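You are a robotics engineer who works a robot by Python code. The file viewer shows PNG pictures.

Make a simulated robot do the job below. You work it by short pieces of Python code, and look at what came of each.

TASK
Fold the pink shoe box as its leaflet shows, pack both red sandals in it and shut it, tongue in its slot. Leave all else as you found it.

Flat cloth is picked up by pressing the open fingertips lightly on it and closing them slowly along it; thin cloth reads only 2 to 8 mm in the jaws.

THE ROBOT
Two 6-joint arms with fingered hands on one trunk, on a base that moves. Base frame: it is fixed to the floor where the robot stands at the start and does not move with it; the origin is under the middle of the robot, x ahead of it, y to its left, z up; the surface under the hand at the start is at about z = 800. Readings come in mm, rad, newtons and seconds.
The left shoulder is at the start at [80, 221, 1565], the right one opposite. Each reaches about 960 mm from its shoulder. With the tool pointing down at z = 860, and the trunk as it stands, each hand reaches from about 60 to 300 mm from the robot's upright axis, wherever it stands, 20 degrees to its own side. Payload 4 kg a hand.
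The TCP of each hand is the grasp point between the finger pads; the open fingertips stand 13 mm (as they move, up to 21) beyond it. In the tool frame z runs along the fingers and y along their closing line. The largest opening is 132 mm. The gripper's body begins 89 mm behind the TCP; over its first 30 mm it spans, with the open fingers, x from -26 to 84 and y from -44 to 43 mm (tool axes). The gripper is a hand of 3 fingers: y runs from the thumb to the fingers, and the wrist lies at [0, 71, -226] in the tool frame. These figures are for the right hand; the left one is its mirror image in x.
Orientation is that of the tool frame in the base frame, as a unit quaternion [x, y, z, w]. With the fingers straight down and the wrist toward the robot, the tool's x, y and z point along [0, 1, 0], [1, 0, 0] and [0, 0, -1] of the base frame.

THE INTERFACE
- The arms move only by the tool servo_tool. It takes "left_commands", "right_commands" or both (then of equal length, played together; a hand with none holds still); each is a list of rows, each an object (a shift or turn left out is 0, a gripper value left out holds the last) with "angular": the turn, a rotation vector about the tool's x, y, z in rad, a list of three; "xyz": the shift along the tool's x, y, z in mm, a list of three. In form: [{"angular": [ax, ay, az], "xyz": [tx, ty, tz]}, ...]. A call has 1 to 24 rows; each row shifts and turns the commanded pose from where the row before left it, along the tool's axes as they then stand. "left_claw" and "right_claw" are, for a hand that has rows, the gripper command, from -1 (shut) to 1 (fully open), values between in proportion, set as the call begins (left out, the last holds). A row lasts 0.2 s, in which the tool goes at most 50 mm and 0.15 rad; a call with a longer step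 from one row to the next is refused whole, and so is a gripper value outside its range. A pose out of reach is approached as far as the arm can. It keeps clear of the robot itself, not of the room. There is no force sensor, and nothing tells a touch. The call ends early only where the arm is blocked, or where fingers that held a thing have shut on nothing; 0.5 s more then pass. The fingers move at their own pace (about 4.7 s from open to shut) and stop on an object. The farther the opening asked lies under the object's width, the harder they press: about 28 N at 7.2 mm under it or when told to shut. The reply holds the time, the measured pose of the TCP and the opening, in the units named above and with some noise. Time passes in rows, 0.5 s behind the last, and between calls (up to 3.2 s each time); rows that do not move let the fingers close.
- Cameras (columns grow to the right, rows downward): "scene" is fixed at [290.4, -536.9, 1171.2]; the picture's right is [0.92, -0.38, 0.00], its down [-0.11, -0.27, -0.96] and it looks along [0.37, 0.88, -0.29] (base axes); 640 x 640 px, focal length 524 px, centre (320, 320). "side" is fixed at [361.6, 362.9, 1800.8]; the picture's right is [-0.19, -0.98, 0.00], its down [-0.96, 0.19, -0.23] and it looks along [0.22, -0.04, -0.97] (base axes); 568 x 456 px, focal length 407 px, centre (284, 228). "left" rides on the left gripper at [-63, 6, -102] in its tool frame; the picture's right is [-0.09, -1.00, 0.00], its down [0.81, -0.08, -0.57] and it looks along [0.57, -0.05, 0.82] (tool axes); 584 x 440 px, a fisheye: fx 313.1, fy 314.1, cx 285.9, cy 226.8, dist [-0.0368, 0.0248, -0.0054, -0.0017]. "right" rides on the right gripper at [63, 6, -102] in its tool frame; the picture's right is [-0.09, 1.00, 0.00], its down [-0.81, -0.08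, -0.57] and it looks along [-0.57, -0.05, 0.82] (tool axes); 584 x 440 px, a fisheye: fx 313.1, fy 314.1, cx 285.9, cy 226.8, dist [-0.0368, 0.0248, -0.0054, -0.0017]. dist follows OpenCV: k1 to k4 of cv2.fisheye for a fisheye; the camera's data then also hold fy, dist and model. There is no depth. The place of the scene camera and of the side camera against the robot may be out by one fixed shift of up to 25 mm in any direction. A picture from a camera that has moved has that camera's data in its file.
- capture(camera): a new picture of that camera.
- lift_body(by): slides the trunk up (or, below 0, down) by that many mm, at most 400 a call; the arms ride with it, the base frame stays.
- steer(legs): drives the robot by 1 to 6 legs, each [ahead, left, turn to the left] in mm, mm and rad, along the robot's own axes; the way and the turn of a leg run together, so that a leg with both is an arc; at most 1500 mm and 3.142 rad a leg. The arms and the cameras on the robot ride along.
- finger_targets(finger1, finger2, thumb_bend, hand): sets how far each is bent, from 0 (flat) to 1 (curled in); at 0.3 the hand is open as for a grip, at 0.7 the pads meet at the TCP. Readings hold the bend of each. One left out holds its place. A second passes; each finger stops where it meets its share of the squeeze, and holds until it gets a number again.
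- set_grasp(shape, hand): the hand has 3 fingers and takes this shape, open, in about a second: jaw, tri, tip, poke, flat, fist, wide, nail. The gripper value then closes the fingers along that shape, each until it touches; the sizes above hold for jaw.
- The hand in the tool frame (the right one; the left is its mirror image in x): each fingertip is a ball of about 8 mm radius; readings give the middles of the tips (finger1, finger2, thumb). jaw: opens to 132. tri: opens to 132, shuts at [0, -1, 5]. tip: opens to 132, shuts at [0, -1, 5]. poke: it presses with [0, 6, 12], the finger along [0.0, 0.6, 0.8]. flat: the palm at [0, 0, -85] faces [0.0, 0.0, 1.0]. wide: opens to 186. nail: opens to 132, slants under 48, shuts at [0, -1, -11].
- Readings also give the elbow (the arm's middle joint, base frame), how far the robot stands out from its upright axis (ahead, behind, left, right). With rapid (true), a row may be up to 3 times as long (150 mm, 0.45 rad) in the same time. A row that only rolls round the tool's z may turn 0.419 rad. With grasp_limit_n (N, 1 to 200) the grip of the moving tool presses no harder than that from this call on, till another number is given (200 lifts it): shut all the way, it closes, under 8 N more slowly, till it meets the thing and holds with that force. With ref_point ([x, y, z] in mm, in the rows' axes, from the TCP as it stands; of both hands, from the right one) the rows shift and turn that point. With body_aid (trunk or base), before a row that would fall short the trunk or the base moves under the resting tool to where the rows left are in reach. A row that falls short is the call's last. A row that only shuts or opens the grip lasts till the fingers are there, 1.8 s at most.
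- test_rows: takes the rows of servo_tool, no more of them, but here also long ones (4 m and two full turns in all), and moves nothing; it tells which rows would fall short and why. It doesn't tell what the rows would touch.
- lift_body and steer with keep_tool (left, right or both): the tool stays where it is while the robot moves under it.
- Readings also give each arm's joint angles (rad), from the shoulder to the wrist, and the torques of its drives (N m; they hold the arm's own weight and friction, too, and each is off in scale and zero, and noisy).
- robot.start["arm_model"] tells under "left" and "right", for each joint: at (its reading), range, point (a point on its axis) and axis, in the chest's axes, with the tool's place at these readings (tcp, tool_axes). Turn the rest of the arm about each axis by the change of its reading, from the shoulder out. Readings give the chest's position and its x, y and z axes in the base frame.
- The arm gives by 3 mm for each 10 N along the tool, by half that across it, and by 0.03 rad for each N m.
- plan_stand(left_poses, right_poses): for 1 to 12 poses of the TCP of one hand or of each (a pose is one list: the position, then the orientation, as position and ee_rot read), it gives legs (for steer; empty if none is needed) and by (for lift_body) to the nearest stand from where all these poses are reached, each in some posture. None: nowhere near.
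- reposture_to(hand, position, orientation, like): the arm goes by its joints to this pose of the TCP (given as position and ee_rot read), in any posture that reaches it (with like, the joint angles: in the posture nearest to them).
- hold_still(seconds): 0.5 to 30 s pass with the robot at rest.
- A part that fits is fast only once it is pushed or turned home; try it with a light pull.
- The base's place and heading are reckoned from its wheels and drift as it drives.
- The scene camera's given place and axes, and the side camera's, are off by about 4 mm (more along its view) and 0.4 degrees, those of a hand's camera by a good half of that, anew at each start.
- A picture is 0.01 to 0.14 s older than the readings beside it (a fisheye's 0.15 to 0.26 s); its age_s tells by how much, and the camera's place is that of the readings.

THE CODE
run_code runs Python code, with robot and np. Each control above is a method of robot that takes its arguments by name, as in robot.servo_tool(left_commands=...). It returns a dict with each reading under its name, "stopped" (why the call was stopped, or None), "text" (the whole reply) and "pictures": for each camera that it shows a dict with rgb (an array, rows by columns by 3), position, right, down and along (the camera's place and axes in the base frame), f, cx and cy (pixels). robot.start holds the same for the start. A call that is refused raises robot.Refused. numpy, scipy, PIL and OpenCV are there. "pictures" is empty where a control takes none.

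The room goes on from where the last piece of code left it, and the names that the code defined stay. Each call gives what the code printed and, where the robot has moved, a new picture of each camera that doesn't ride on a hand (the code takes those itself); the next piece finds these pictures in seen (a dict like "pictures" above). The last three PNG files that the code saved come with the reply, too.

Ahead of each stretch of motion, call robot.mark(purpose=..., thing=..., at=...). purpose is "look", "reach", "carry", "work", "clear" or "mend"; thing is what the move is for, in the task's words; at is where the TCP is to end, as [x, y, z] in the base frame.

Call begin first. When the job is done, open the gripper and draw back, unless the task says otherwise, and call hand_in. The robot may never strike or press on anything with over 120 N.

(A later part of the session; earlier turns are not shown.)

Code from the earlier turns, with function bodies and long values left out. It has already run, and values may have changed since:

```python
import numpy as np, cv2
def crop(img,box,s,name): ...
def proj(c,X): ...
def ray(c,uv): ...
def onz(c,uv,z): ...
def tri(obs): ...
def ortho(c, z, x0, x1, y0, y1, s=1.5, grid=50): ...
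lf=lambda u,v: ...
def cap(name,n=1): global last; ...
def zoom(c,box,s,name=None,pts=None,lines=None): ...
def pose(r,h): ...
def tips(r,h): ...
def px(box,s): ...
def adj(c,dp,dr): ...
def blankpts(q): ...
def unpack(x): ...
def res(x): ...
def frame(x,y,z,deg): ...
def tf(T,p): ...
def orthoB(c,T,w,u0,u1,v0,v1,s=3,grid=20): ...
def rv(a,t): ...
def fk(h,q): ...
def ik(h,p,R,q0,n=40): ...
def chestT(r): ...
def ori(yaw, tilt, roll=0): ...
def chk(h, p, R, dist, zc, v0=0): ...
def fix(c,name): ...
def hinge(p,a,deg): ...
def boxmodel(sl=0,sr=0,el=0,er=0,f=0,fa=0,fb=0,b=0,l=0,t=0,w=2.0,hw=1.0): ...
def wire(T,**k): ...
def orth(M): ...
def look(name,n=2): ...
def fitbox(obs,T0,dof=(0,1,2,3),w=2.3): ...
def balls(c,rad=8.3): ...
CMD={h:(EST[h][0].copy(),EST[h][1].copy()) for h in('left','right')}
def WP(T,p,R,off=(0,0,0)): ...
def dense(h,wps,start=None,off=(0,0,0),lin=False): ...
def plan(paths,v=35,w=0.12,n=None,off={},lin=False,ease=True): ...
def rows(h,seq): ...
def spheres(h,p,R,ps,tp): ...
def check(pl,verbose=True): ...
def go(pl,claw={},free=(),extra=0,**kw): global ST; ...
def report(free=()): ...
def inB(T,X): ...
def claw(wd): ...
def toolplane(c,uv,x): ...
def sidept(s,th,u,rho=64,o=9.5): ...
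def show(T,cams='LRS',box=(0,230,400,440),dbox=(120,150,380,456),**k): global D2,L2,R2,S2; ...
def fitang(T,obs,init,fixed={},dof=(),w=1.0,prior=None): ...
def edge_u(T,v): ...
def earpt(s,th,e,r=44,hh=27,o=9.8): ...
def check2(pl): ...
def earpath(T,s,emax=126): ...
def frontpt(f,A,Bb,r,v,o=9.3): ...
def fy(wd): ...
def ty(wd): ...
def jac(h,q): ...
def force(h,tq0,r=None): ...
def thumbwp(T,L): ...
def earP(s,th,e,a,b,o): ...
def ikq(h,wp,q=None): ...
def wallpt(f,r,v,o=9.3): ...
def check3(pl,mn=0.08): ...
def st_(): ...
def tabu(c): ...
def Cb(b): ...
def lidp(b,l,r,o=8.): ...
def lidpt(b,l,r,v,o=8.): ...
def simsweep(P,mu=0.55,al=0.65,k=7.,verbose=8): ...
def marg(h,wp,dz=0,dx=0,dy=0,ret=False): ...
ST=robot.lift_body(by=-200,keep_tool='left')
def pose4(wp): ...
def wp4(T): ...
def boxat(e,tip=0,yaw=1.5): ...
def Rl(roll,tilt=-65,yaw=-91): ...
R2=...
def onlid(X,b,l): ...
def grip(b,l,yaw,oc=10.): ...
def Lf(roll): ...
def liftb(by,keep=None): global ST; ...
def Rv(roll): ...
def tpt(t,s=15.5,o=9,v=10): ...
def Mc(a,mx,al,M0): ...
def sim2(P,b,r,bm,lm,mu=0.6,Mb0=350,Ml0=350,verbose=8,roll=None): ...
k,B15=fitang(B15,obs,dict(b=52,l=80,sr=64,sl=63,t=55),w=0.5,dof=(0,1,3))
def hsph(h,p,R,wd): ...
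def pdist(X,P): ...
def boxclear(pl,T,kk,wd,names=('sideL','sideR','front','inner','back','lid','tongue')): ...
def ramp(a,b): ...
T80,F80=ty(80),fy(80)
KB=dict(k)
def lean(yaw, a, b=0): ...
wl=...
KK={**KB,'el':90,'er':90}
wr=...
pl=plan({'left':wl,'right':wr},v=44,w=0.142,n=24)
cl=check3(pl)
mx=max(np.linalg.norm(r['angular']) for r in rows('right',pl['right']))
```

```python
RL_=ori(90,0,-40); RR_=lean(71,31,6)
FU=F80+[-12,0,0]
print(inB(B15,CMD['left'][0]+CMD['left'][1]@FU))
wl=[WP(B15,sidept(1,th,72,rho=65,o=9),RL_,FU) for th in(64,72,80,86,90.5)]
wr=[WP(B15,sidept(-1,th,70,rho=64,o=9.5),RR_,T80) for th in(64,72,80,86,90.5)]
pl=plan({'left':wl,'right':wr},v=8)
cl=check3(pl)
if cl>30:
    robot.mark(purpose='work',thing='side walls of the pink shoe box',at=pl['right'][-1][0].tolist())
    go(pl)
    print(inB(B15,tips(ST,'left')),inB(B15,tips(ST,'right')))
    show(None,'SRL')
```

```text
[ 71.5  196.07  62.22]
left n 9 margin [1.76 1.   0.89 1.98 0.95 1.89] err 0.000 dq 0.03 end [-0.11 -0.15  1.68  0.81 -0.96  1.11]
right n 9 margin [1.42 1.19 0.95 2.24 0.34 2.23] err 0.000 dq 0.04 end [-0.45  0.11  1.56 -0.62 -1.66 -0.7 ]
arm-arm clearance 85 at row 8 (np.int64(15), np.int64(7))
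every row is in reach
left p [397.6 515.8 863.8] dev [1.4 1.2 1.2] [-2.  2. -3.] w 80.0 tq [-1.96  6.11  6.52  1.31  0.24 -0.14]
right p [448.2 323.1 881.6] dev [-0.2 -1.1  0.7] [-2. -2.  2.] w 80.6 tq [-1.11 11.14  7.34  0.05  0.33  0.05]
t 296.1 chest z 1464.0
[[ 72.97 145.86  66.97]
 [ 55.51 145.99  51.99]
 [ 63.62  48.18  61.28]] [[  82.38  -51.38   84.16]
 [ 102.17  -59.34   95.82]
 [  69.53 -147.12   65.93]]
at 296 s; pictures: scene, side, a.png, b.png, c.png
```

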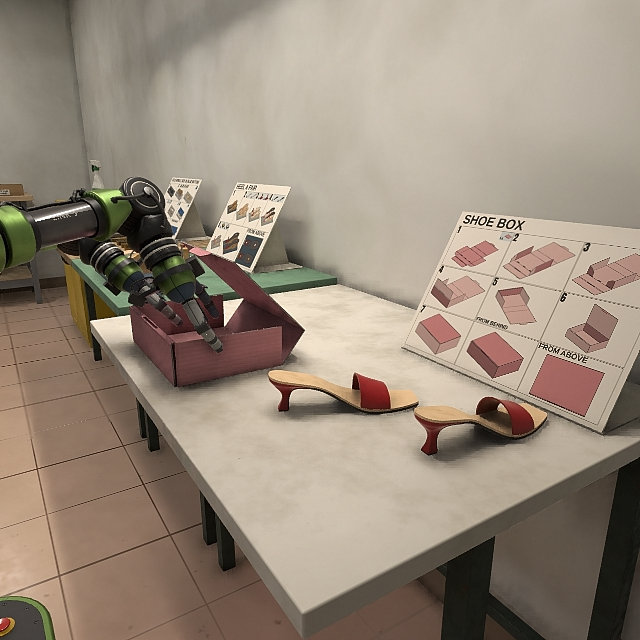

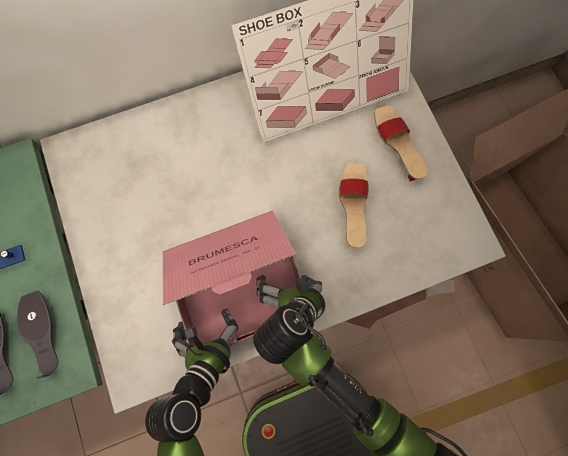

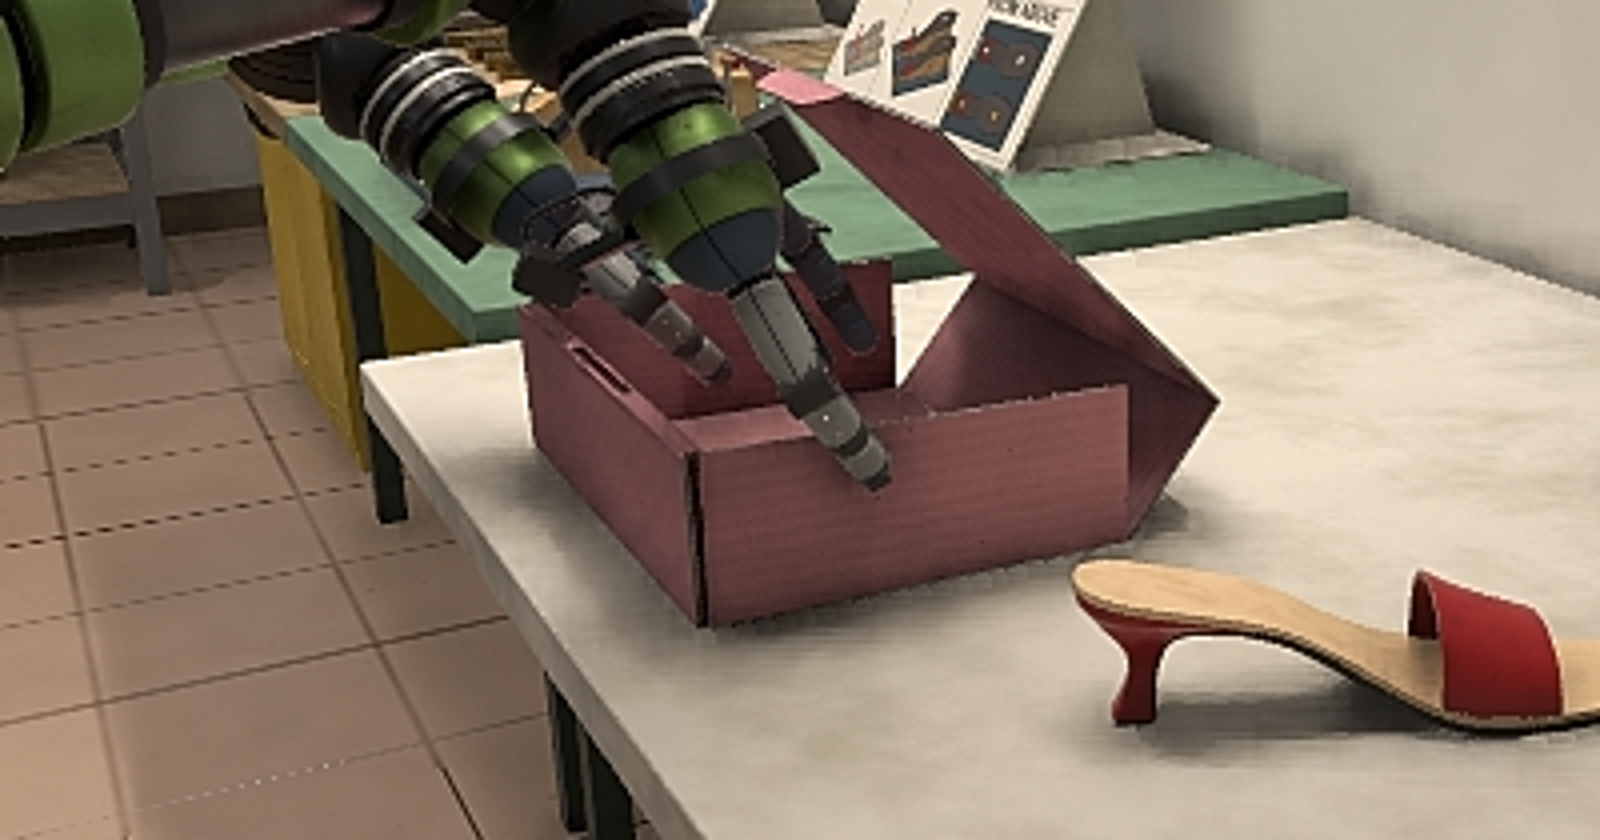

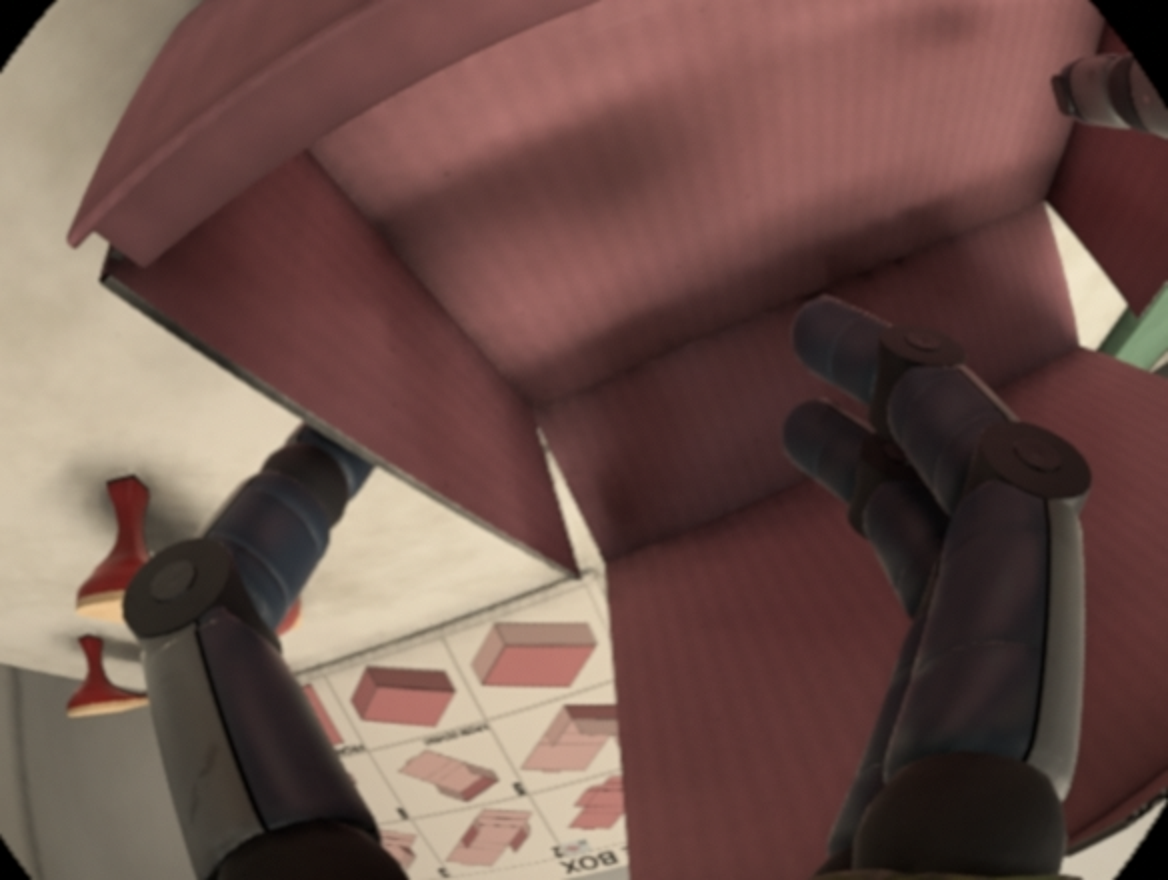

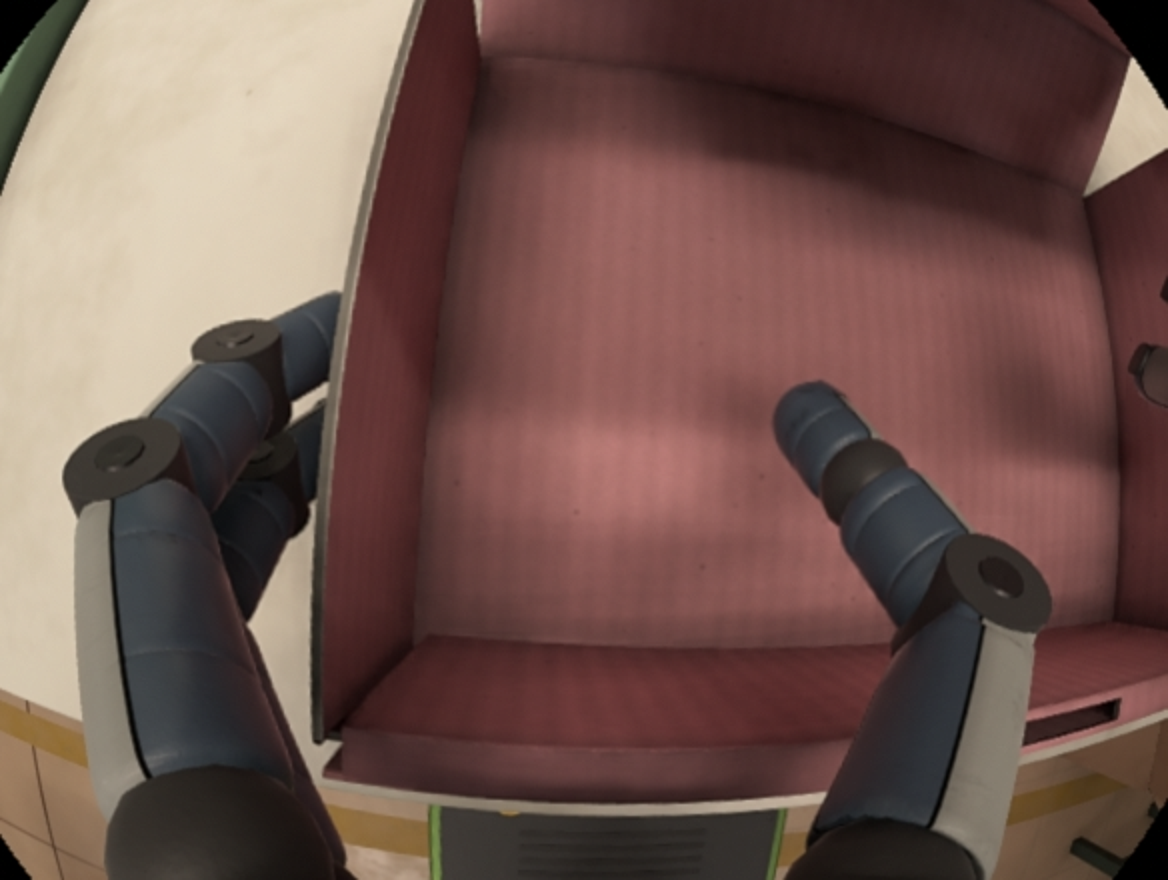

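```python
pl=plan({'left':[WP(B15,(72,139.5,61),RL_,FU)],'right':[WP(B15,(70,-140,60.5),RR_,T80)]},n=3)
robot.mark(purpose='work',thing='side walls of the pink shoe box',at=pl['right'][-1][0].tolist())
go(pl,extra=5)
print(inB(B15,tips(ST,'left')),inB(B15,tips(ST,'right')))
show(None,'SRL')
```

```text
left p [396.9 512.3 859.3] dev [-0.2  3.1  1.8] [ 2.  0. -2.] w 81.4 tq [-4.43  5.22  5.89  2.54 -0.5  -0.05]
right p [447.5 328.1 879.1] dev [ 0.  -1.5  2.8] [-10.  -1.   0.] w 80.2 tq [-2.85 10.65  6.12  1.12  0.91 -0.19]
t 298.3 chest z 1464.0
[[ 71.99 142.93  63.49]
 [ 53.04 144.69  48.11]
 [ 62.42  44.86  56.61]] [[  82.62  -46.33   81.27]
 [ 102.42  -54.23   92.95]
 [  69.54 -142.18   63.81]]
at 298 s; pictures: scene, side, a.png, b.png, c.png
```

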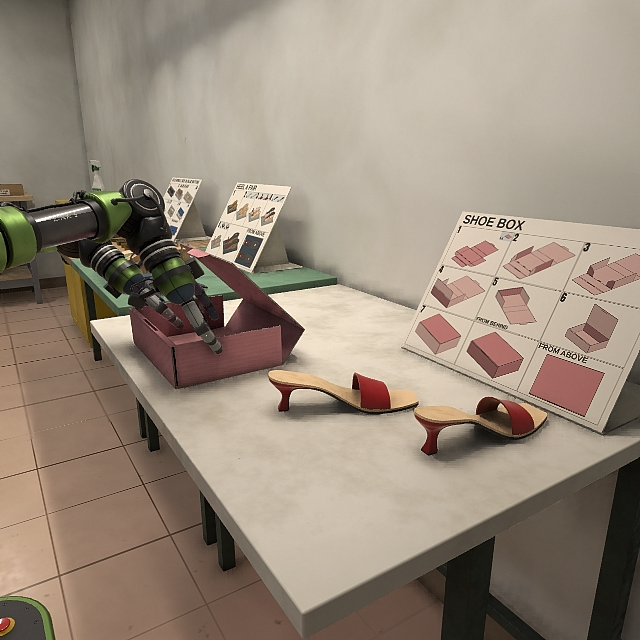

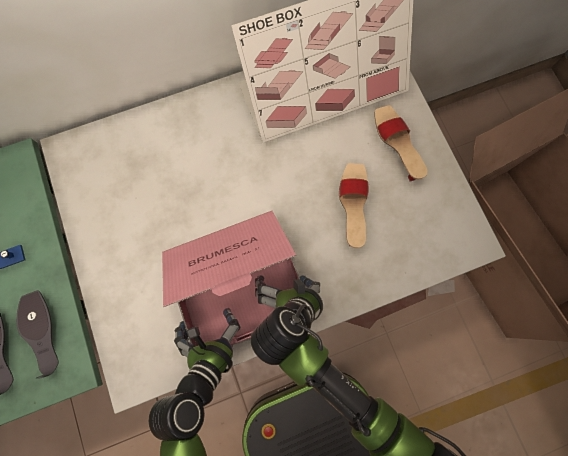

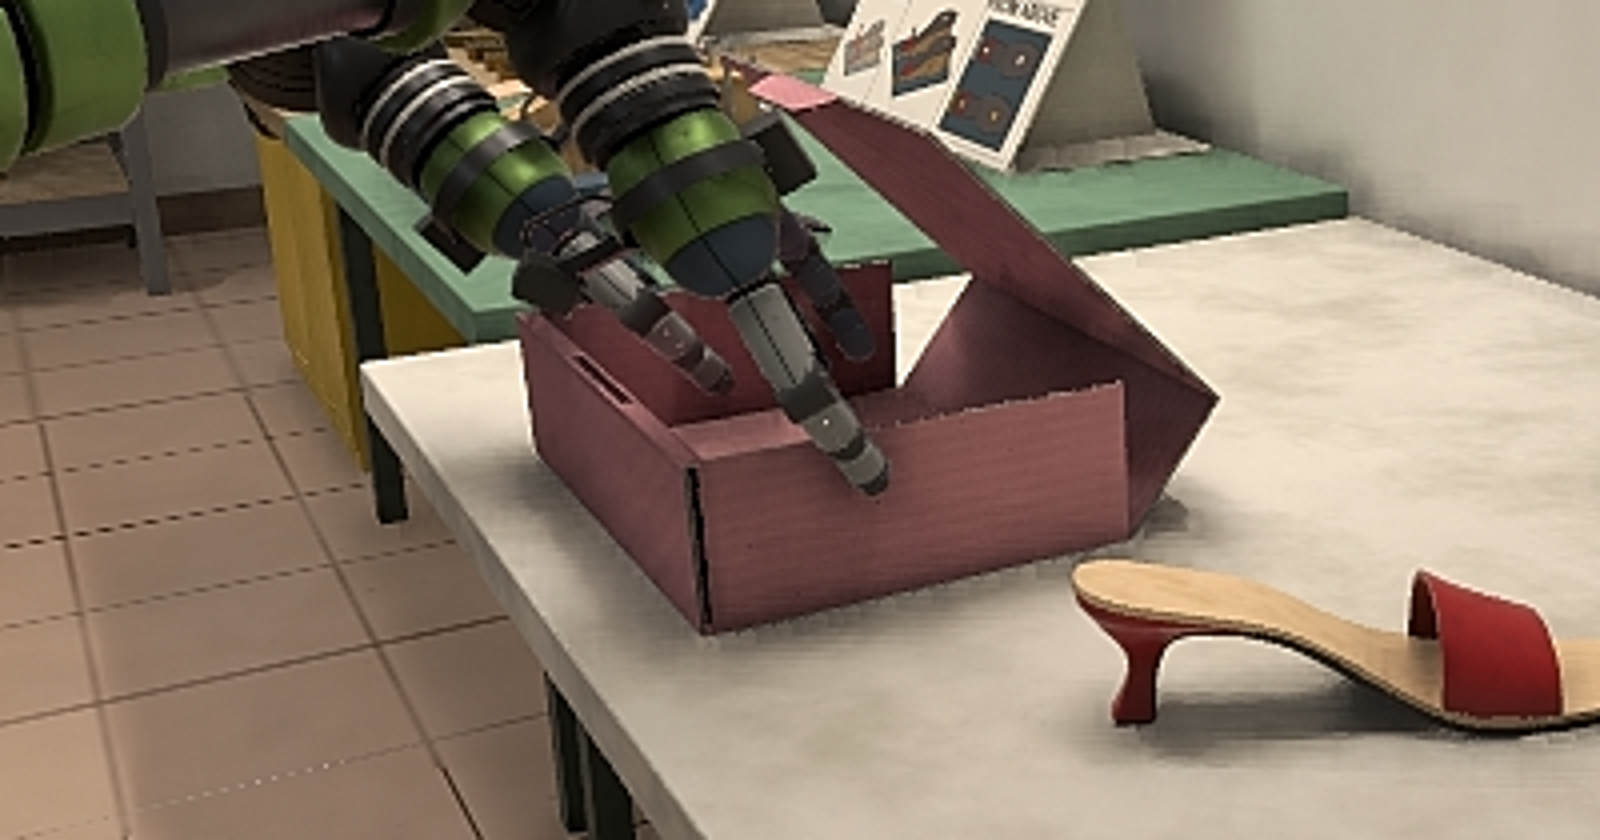

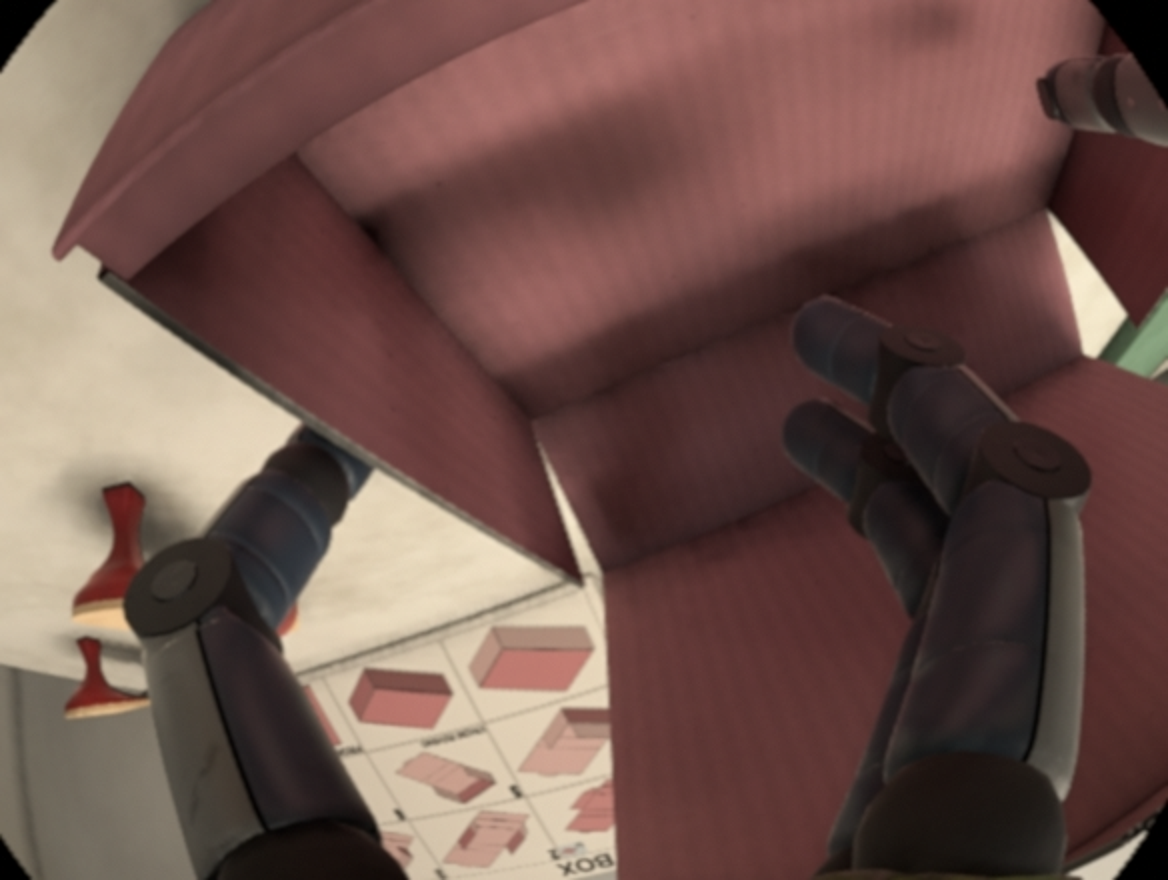

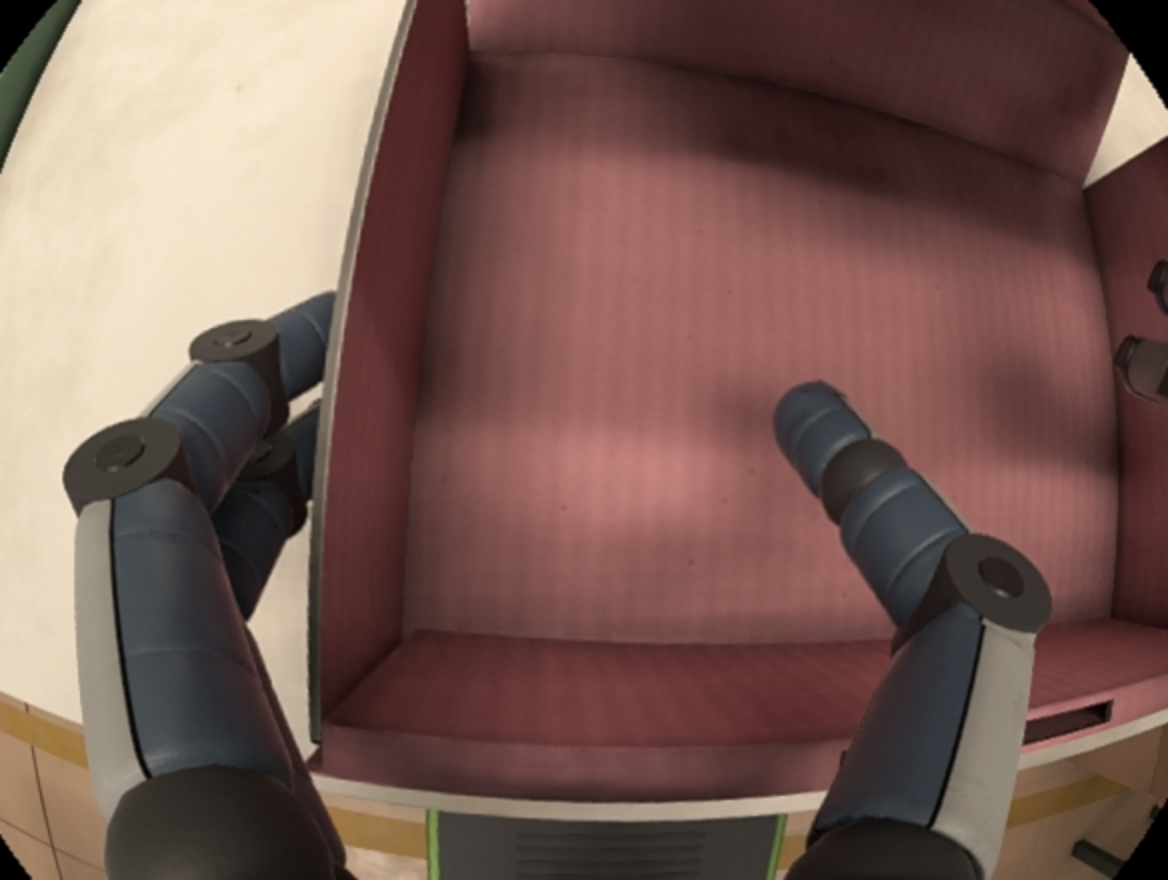

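```python
wl=[WP(B15,sidept(1,th,72,rho=61,o=9),RL_,FU) for th in(88,82,75)]
wr=[WP(B15,sidept(-1,th,70,rho=61,o=9.5),RR_,T80) for th in(88,82,75)]
pl=plan({'left':wl,'right':wr},v=6)
robot.mark(purpose='clear',thing='side walls of the pink shoe box',at=pl['right'][-1][0].tolist())
go(pl)
print(inB(B15,tips(ST,'left')),inB(B15,tips(ST,'right')))
show(None,'SRL')
```

```text
left p [393.9 531.  855.8] dev [0.3 0.6 1.7] [-4.  2. -4.] w 79.5 tq [-0.04  5.2   6.31  0.68  0.39 -0.07]
right p [450.8 308.5 873.7] dev [-0.2  0.1  0.5] [1. 2. 1.] w 79.8 tq [ 0.03  9.16  7.07 -0.62  0.02  0.07]
t 300.0 chest z 1464.0
[[ 72.57 161.46  59.45]
 [ 54.06 159.38  44.01]
 [ 62.45  63.78  53.37]] [[  82.59  -66.23   76.41]
 [ 102.41  -74.24   87.97]
 [  69.64 -161.28   57.56]]
at 300 s; pictures: scene, side, a.png, b.png, c.png
```

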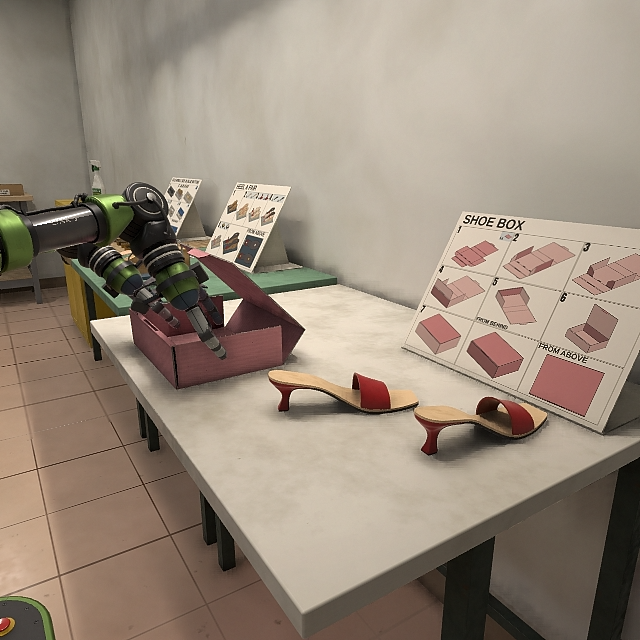

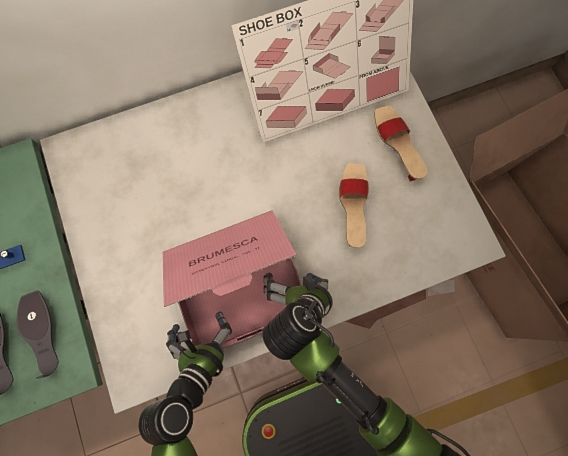

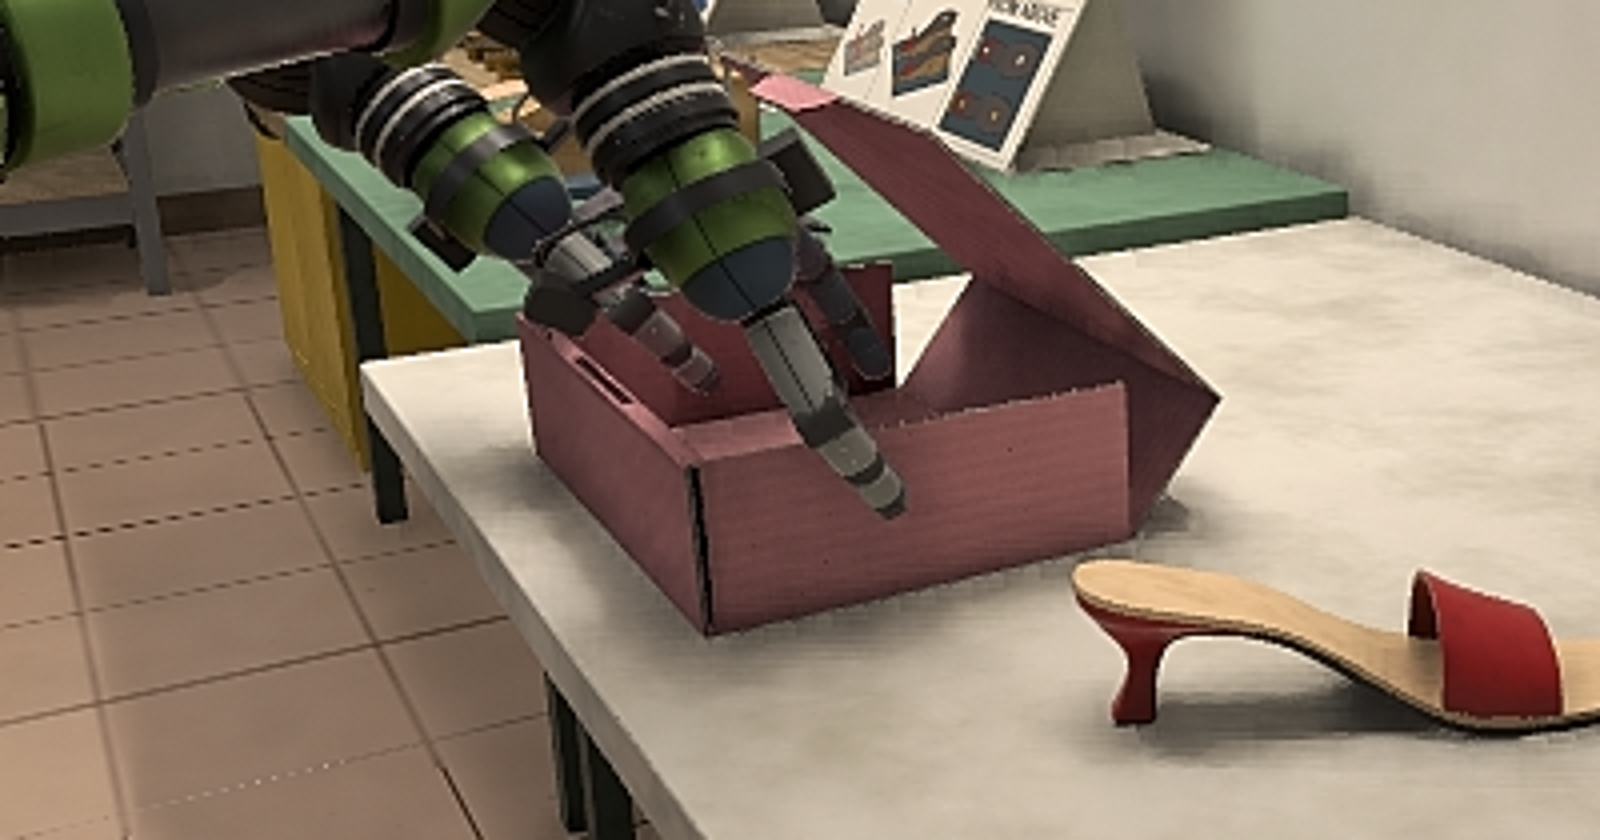

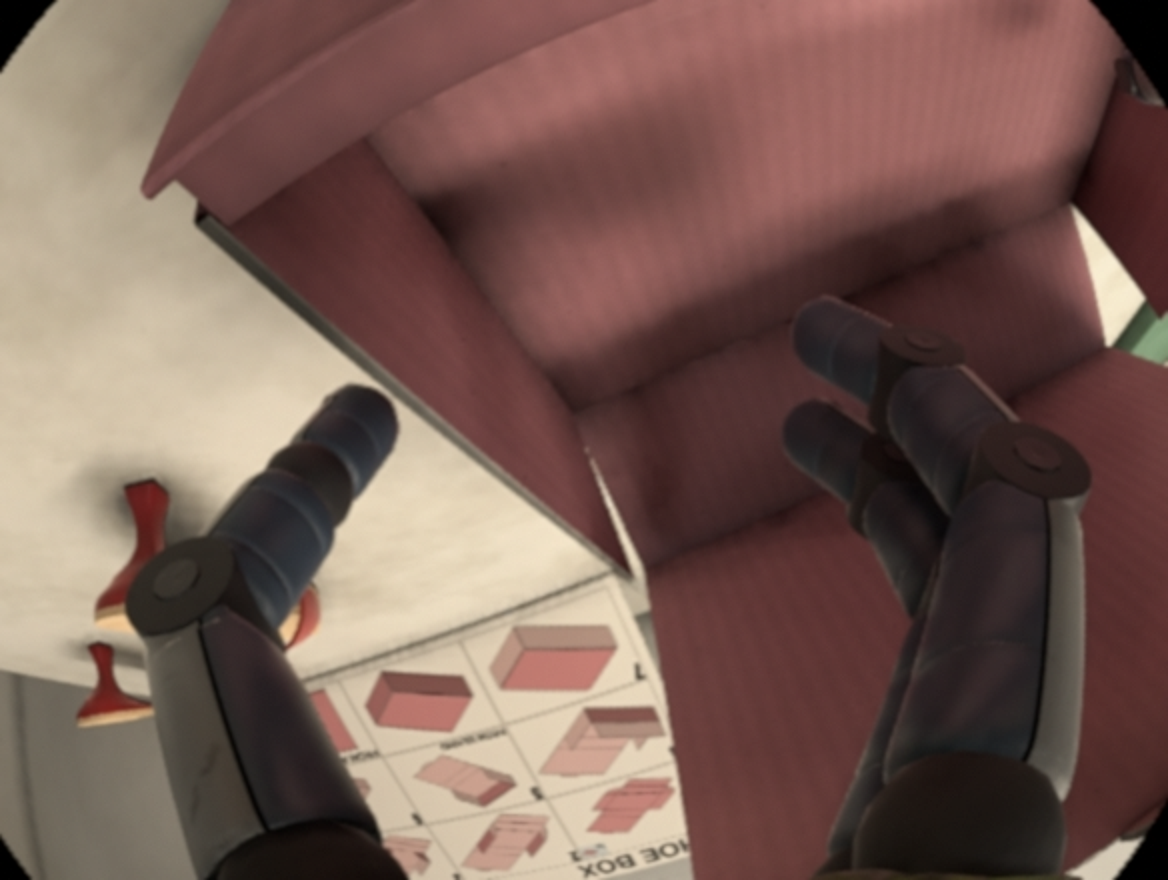

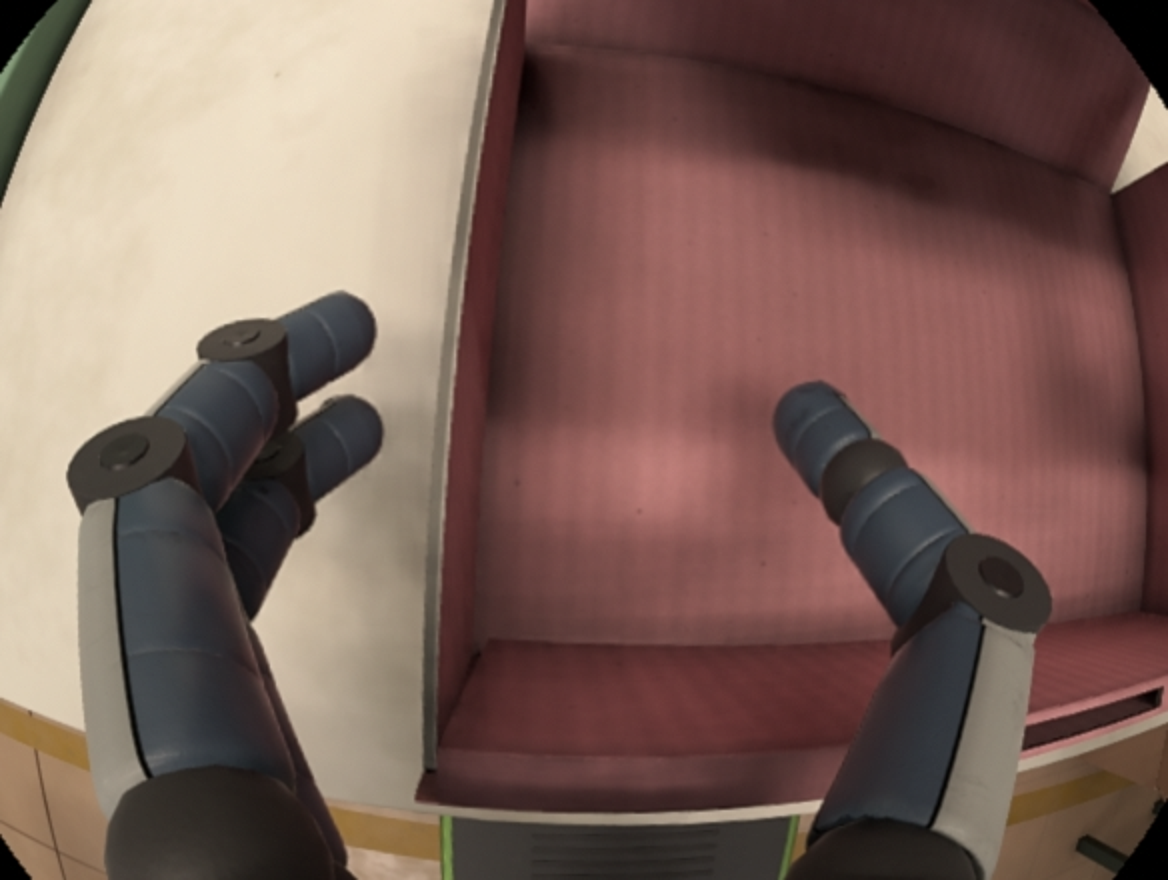

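```python
S2=look('scene',6); D2=look('side',6)
zoom(S2,(255,355,565,465),6,'a.png'); zoom(D2,(325,95,445,255),8,'b.png'); zoom(R2,(0,220,180,400),5,'c.png')
RS=R2
```

```text
at 300 s; pictures: a.png, b.png, c.png
```

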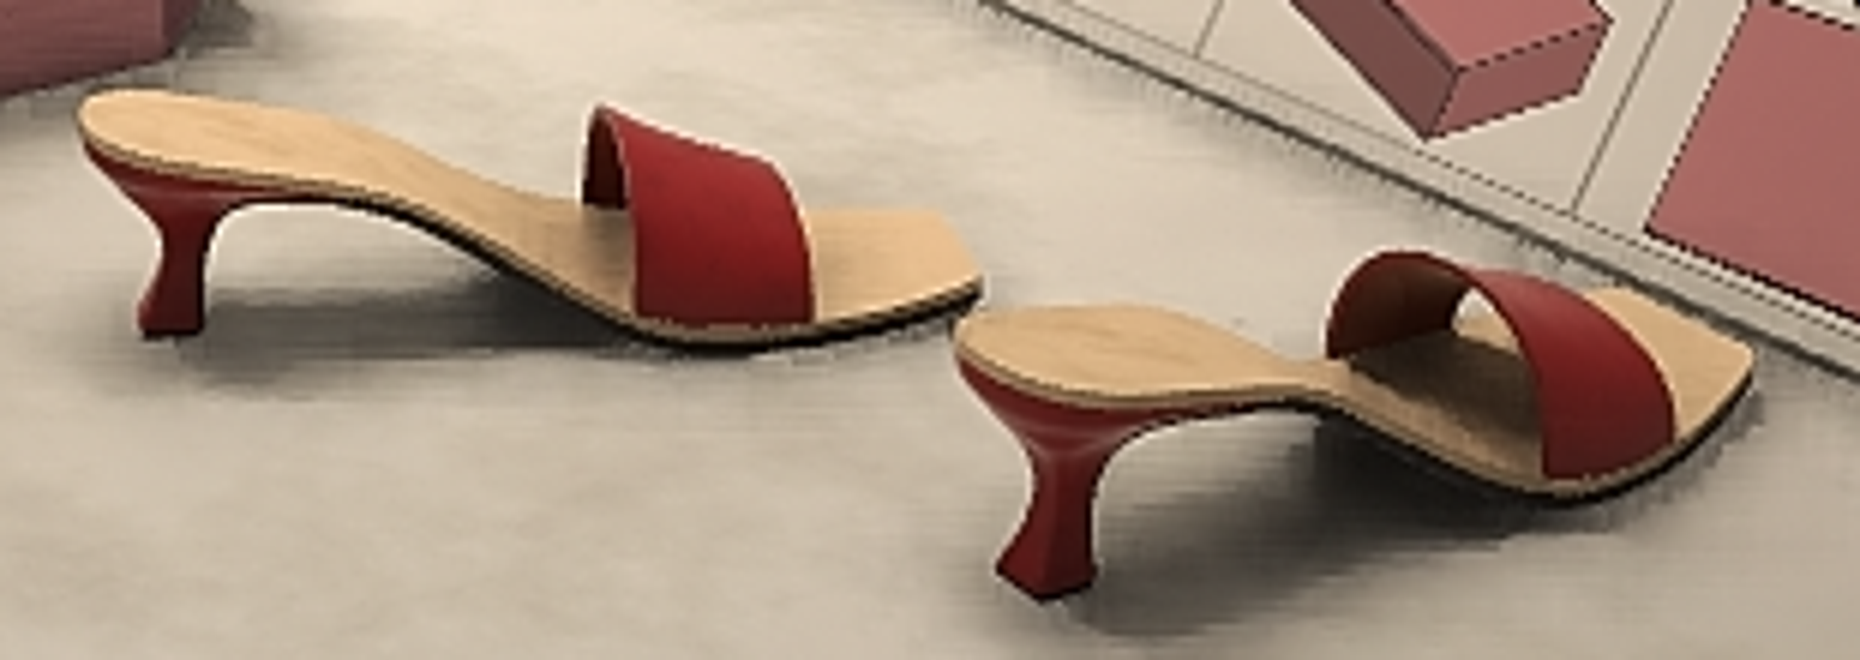

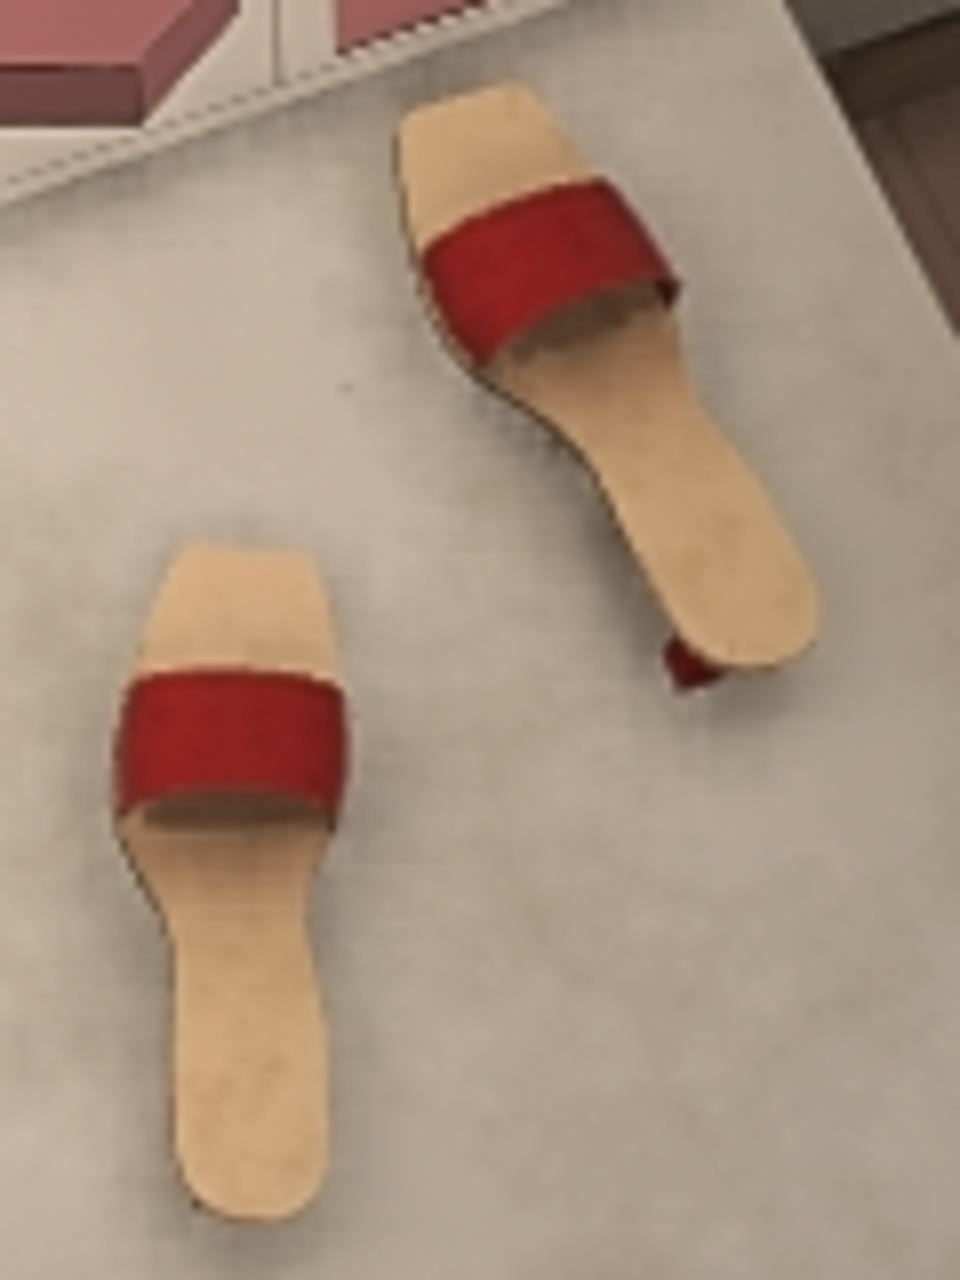

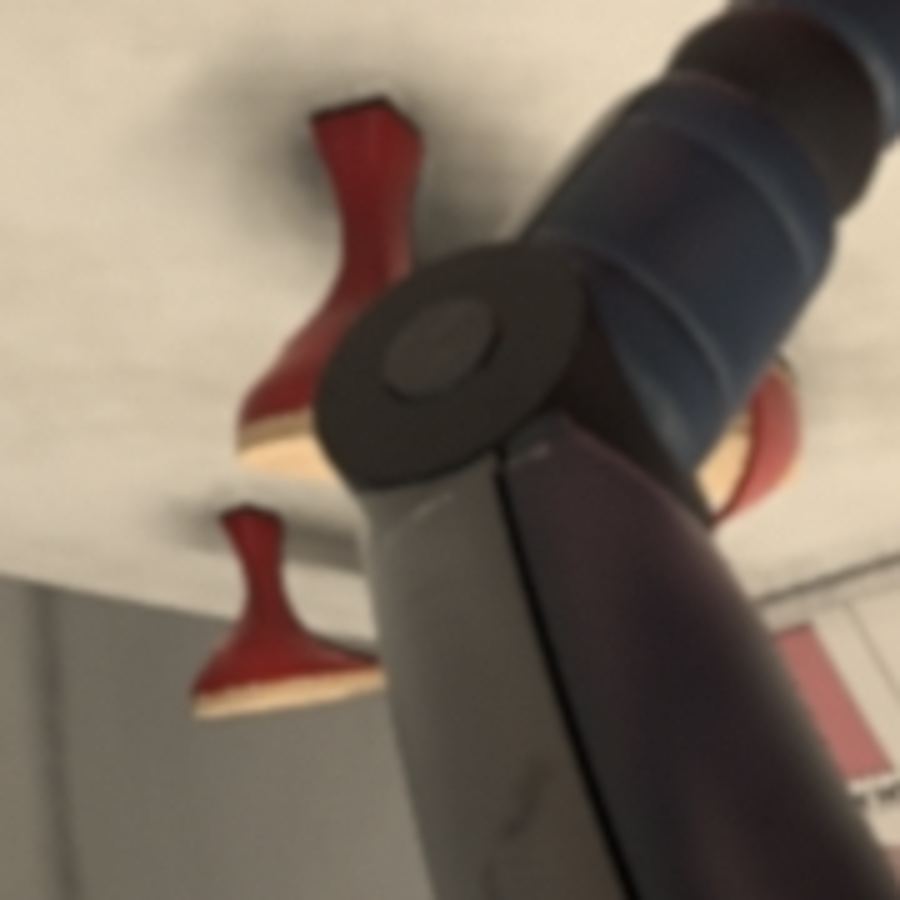

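```python
ps=px((255,355,565,465),6); pd=px((325,95,445,255),8); pr=px((0,220,180,400),5)
def T2(a,b,n):
    X,r=tri([(S2,ps(*a)),(D2,pd(*b))]); print(n,X.round(1),np.round(r,1)); return X
try: ps(1,2)
except Exception as e: print(e)
h1=T2((78,112),(250,1221),'heel1'); tl1=T2((935,212),(183,545),'toeL1'); tr1=T2((983,272),(313,552),'toeR1')
a1=T2((637,316),(332,830),'strapR rear'); T2((603,104),(235,790),'strap top1'); T2((584,205),(120,818),'strapL rear')
h2_=T2((957,338),(778,664),'heel2'); tl2=T2((1632,288),(402,120),'toeL2'); tr2=T2((1752,350),(518,82),'toeR2')
T2((1543,476),(672,305),'strapR rear2'); T2((1330,357),(482,368),'strapL rear2')
for n,uv in (('1 rearR',(141,337)),('1 frontR',(203,336)),('2 rearL',(997,575)),('2 rearR',(1042,601)),('2 frontR',(1097,590))): print(n,onz(S2,ps(*uv),800).round(1))
print('D 2 rearL',onz(D2,pd(678,692),800))
for n,uv in (('1 rearR',(312,115)),('1 rearL',(383,94)),('1 frontL',(421,130)),('2 rearL',(247,505))): print('R',n,onz(RS,pr(*uv),800).round(1))
for h,tl,tr in((h1,tl1,tr1),(h2_,tl2,tr2)):
    d=(tl+tr)/2-h; print(np.linalg.norm(d[:2]),np.degrees(np.arctan2(d[1],d[0])))
```

```text
heel1 [494.1 144.  859.5] [0.6 0.6]
toeL1 [720.4 101.5 810. ] [1.2 1.2]
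toeR1 [709.1  61.5 812. ] [1. 1.]
strapR rear [617.9  77.8 809.7] [0.7 0.7]
strap top1 [625.6 114.7 851.4] [0.4 0.4]
strapL rear [635.1 142.6 809.8] [0.8 0.8]
heel2 [626.4 -52.5 863. ] [2. 2.]
toeL2 [855.6  -7.5 809.4] [1.5 1.5]
toeR2 [858.3 -47.  811. ] [0.8 0.8]
strapR rear2 [769.  -75.1 811. ] [1.6 1.6]
strapL rear2 [761.4  -9.2 810.5] [0.3 0.3]
1 rearR [505.  133.6 800. ]
1 frontR [519.7 128.  800. ]
2 rearL [641.2 -48.  800. ]
2 rearR [644.2 -60.7 800. ]
2 frontR [657.7 -61.7 800. ]
D 2 rearL [643.75 -46.04 800.  ]
R 1 rearR [504.5 129.8 800. ]
R 1 rearL [507.5 144.3 800. ]
R 1 frontL [520.1 141.7 800. ]
R 2 rearL [639.9 -47.  800. ]
229.3233778014093 -15.819880085245348
231.92131479822535 6.24154982285121
at 300 s; pictures: none, as the robot has not moved
```

```python
SA1=frame(494.1,143.3,800,-15.7); SA2=frame(627,-54,800,6.6)
se=np.array([(82,125),(100,142),(150,161),(200,170),(250,176),(300,180),(350,186),(400,200),(450,225),(500,255),(550,285),(600,308),(650,325),(750,327)],float)
ss=np.linspace(0,len(se)-1,400); sc=np.c_[np.interp(ss,range(len(se)),se[:,0]),np.interp(ss,range(len(se)),se[:,1])]
prof=[]
for uv in [(315,1195),(329,1150),(330,1100),(330,1070),(329,1040),(326,1015),(322,990),(316,965),(310,940),(308,900),(318,860),(332,830)]:
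    b=min((tri([(S2,ps(*s)),(D2,pd(*uv))]) for s in sc),key=lambda t:t[1][0]); prof.append(inB(SA1,b[0])); print(prof[-1].round(1))
prof=np.array(prof)
for uv in [(185,1190),(175,1150),(175,1100),(175,1040),(177,990),(176,965),(173,940),(155,900),(133,860),(118,820)]:
    z=850
    for i in range(6): X=inB(SA1,onz(D2,pd(*uv),z)); z=800+np.interp(X[0],prof[:,0],prof[:,2])
    print('L',X.round(1))
for uv in [(822,605),(800,550),(770,497),(740,455),(705,410),(688,370),(680,325),(675,625),(645,565),(620,515),(595,465),(560,425),(520,395)]:
    z=850
    for i in range(8): X=inB(SA2,onz(D2,pd(*uv),z)); z=800+np.interp(X[0],prof[:,0],prof[:,2])
    print('2',X.round(1))
for w in(20,30,40,50,60,70,80): print(w,ty(w),fy(w))
print({k:v for k,v in ST.items() if 'right' in k})
```

```text
[ 10.  -18.6  56.4]
[ 24.5 -23.   53.3]
[ 40.3 -23.5  50.3]
[ 49.9 -23.5  48.9]
[ 59.5 -23.3  47.2]
[ 68.  -22.7  44.7]
[ 76.6 -21.9  41.3]
[ 85.8 -20.9  35.7]
[ 95.6 -20.2  28.8]
[111.7 -21.2  17.9]
[127.3 -25.4  10.3]
[138.4 -30.1   7.4]
L [ 8.9 19.5 56.4]
L [21.2 22.5 54. ]
L [37.  22.6 50.9]
L [56.2 22.9 47.8]
L [73.  22.1 42.7]
L [82.2 22.  37.9]
L [91.8 22.3 31.5]
L [107.4  26.9  20.8]
L [122.4  33.2  12.7]
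L [136.8  37.8   7.9]
2 [ 16.8 -23.6  54.9]
2 [ 36.6 -26.   51. ]
2 [ 56.8 -25.5  47.7]
2 [ 74.4 -24.6  42.2]
2 [ 96.6 -26.5  28.2]
2 [115.2 -32.3  16.2]
2 [133.4 -39.3   8.7]
2 [25.4 21.  53.1]
2 [47.6 20.7 49.3]
2 [66.6 20.1 45.1]
2 [88.2 16.5 34. ]
2 [109.2  15.9  19.6]
2 [126.   20.8  10.9]
20 [  0. -19.   4.] [ 0.   18.06  5.5 ]
30 [  0. -24.   4.] [ 0.   23.09  5.5 ]
40 [  0. -29.   4.] [ 0.   28.12  5.5 ]
50 [  0. -34.   4.] [ 0.   33.15  5.5 ]
60 [  0. -39.   4.] [ 0.   38.18  5.5 ]
70 [  0. -44.   4.] [ 0.   43.24  5.5 ]
80 [  0. -49.   4.] [ 0.   48.33  5.5 ]
{'right_position': [450.8, 308.5, 873.7], 'right_ee_rot': [0.065, 0.96, 0.115, 0.245], 'right_grip_width': 79.8, 'right_shape': 'jaw', 'right_bend': [0.46, 0.46, 0.46], 'right_fingertips': [[11.7, 48.0, 4.8], [-12.6, 47.9, 4.2], [0.3, -49.1, 4.2]], 'right_joint angles': [-0.412, 0.072, 0.0, 1.585, -0.62, -1.63, -0.721], 'right_joint torques': [0.03, 9.16, -1.03, 7.07, -0.62, 0.02, 0.07], 'right_elbow': [59.3, 142.1, 1094.3], "right joints allow a turn about the tool's z of": [3.84, -1.92]}
at 300 s; pictures: none, as the robot has not moved
```

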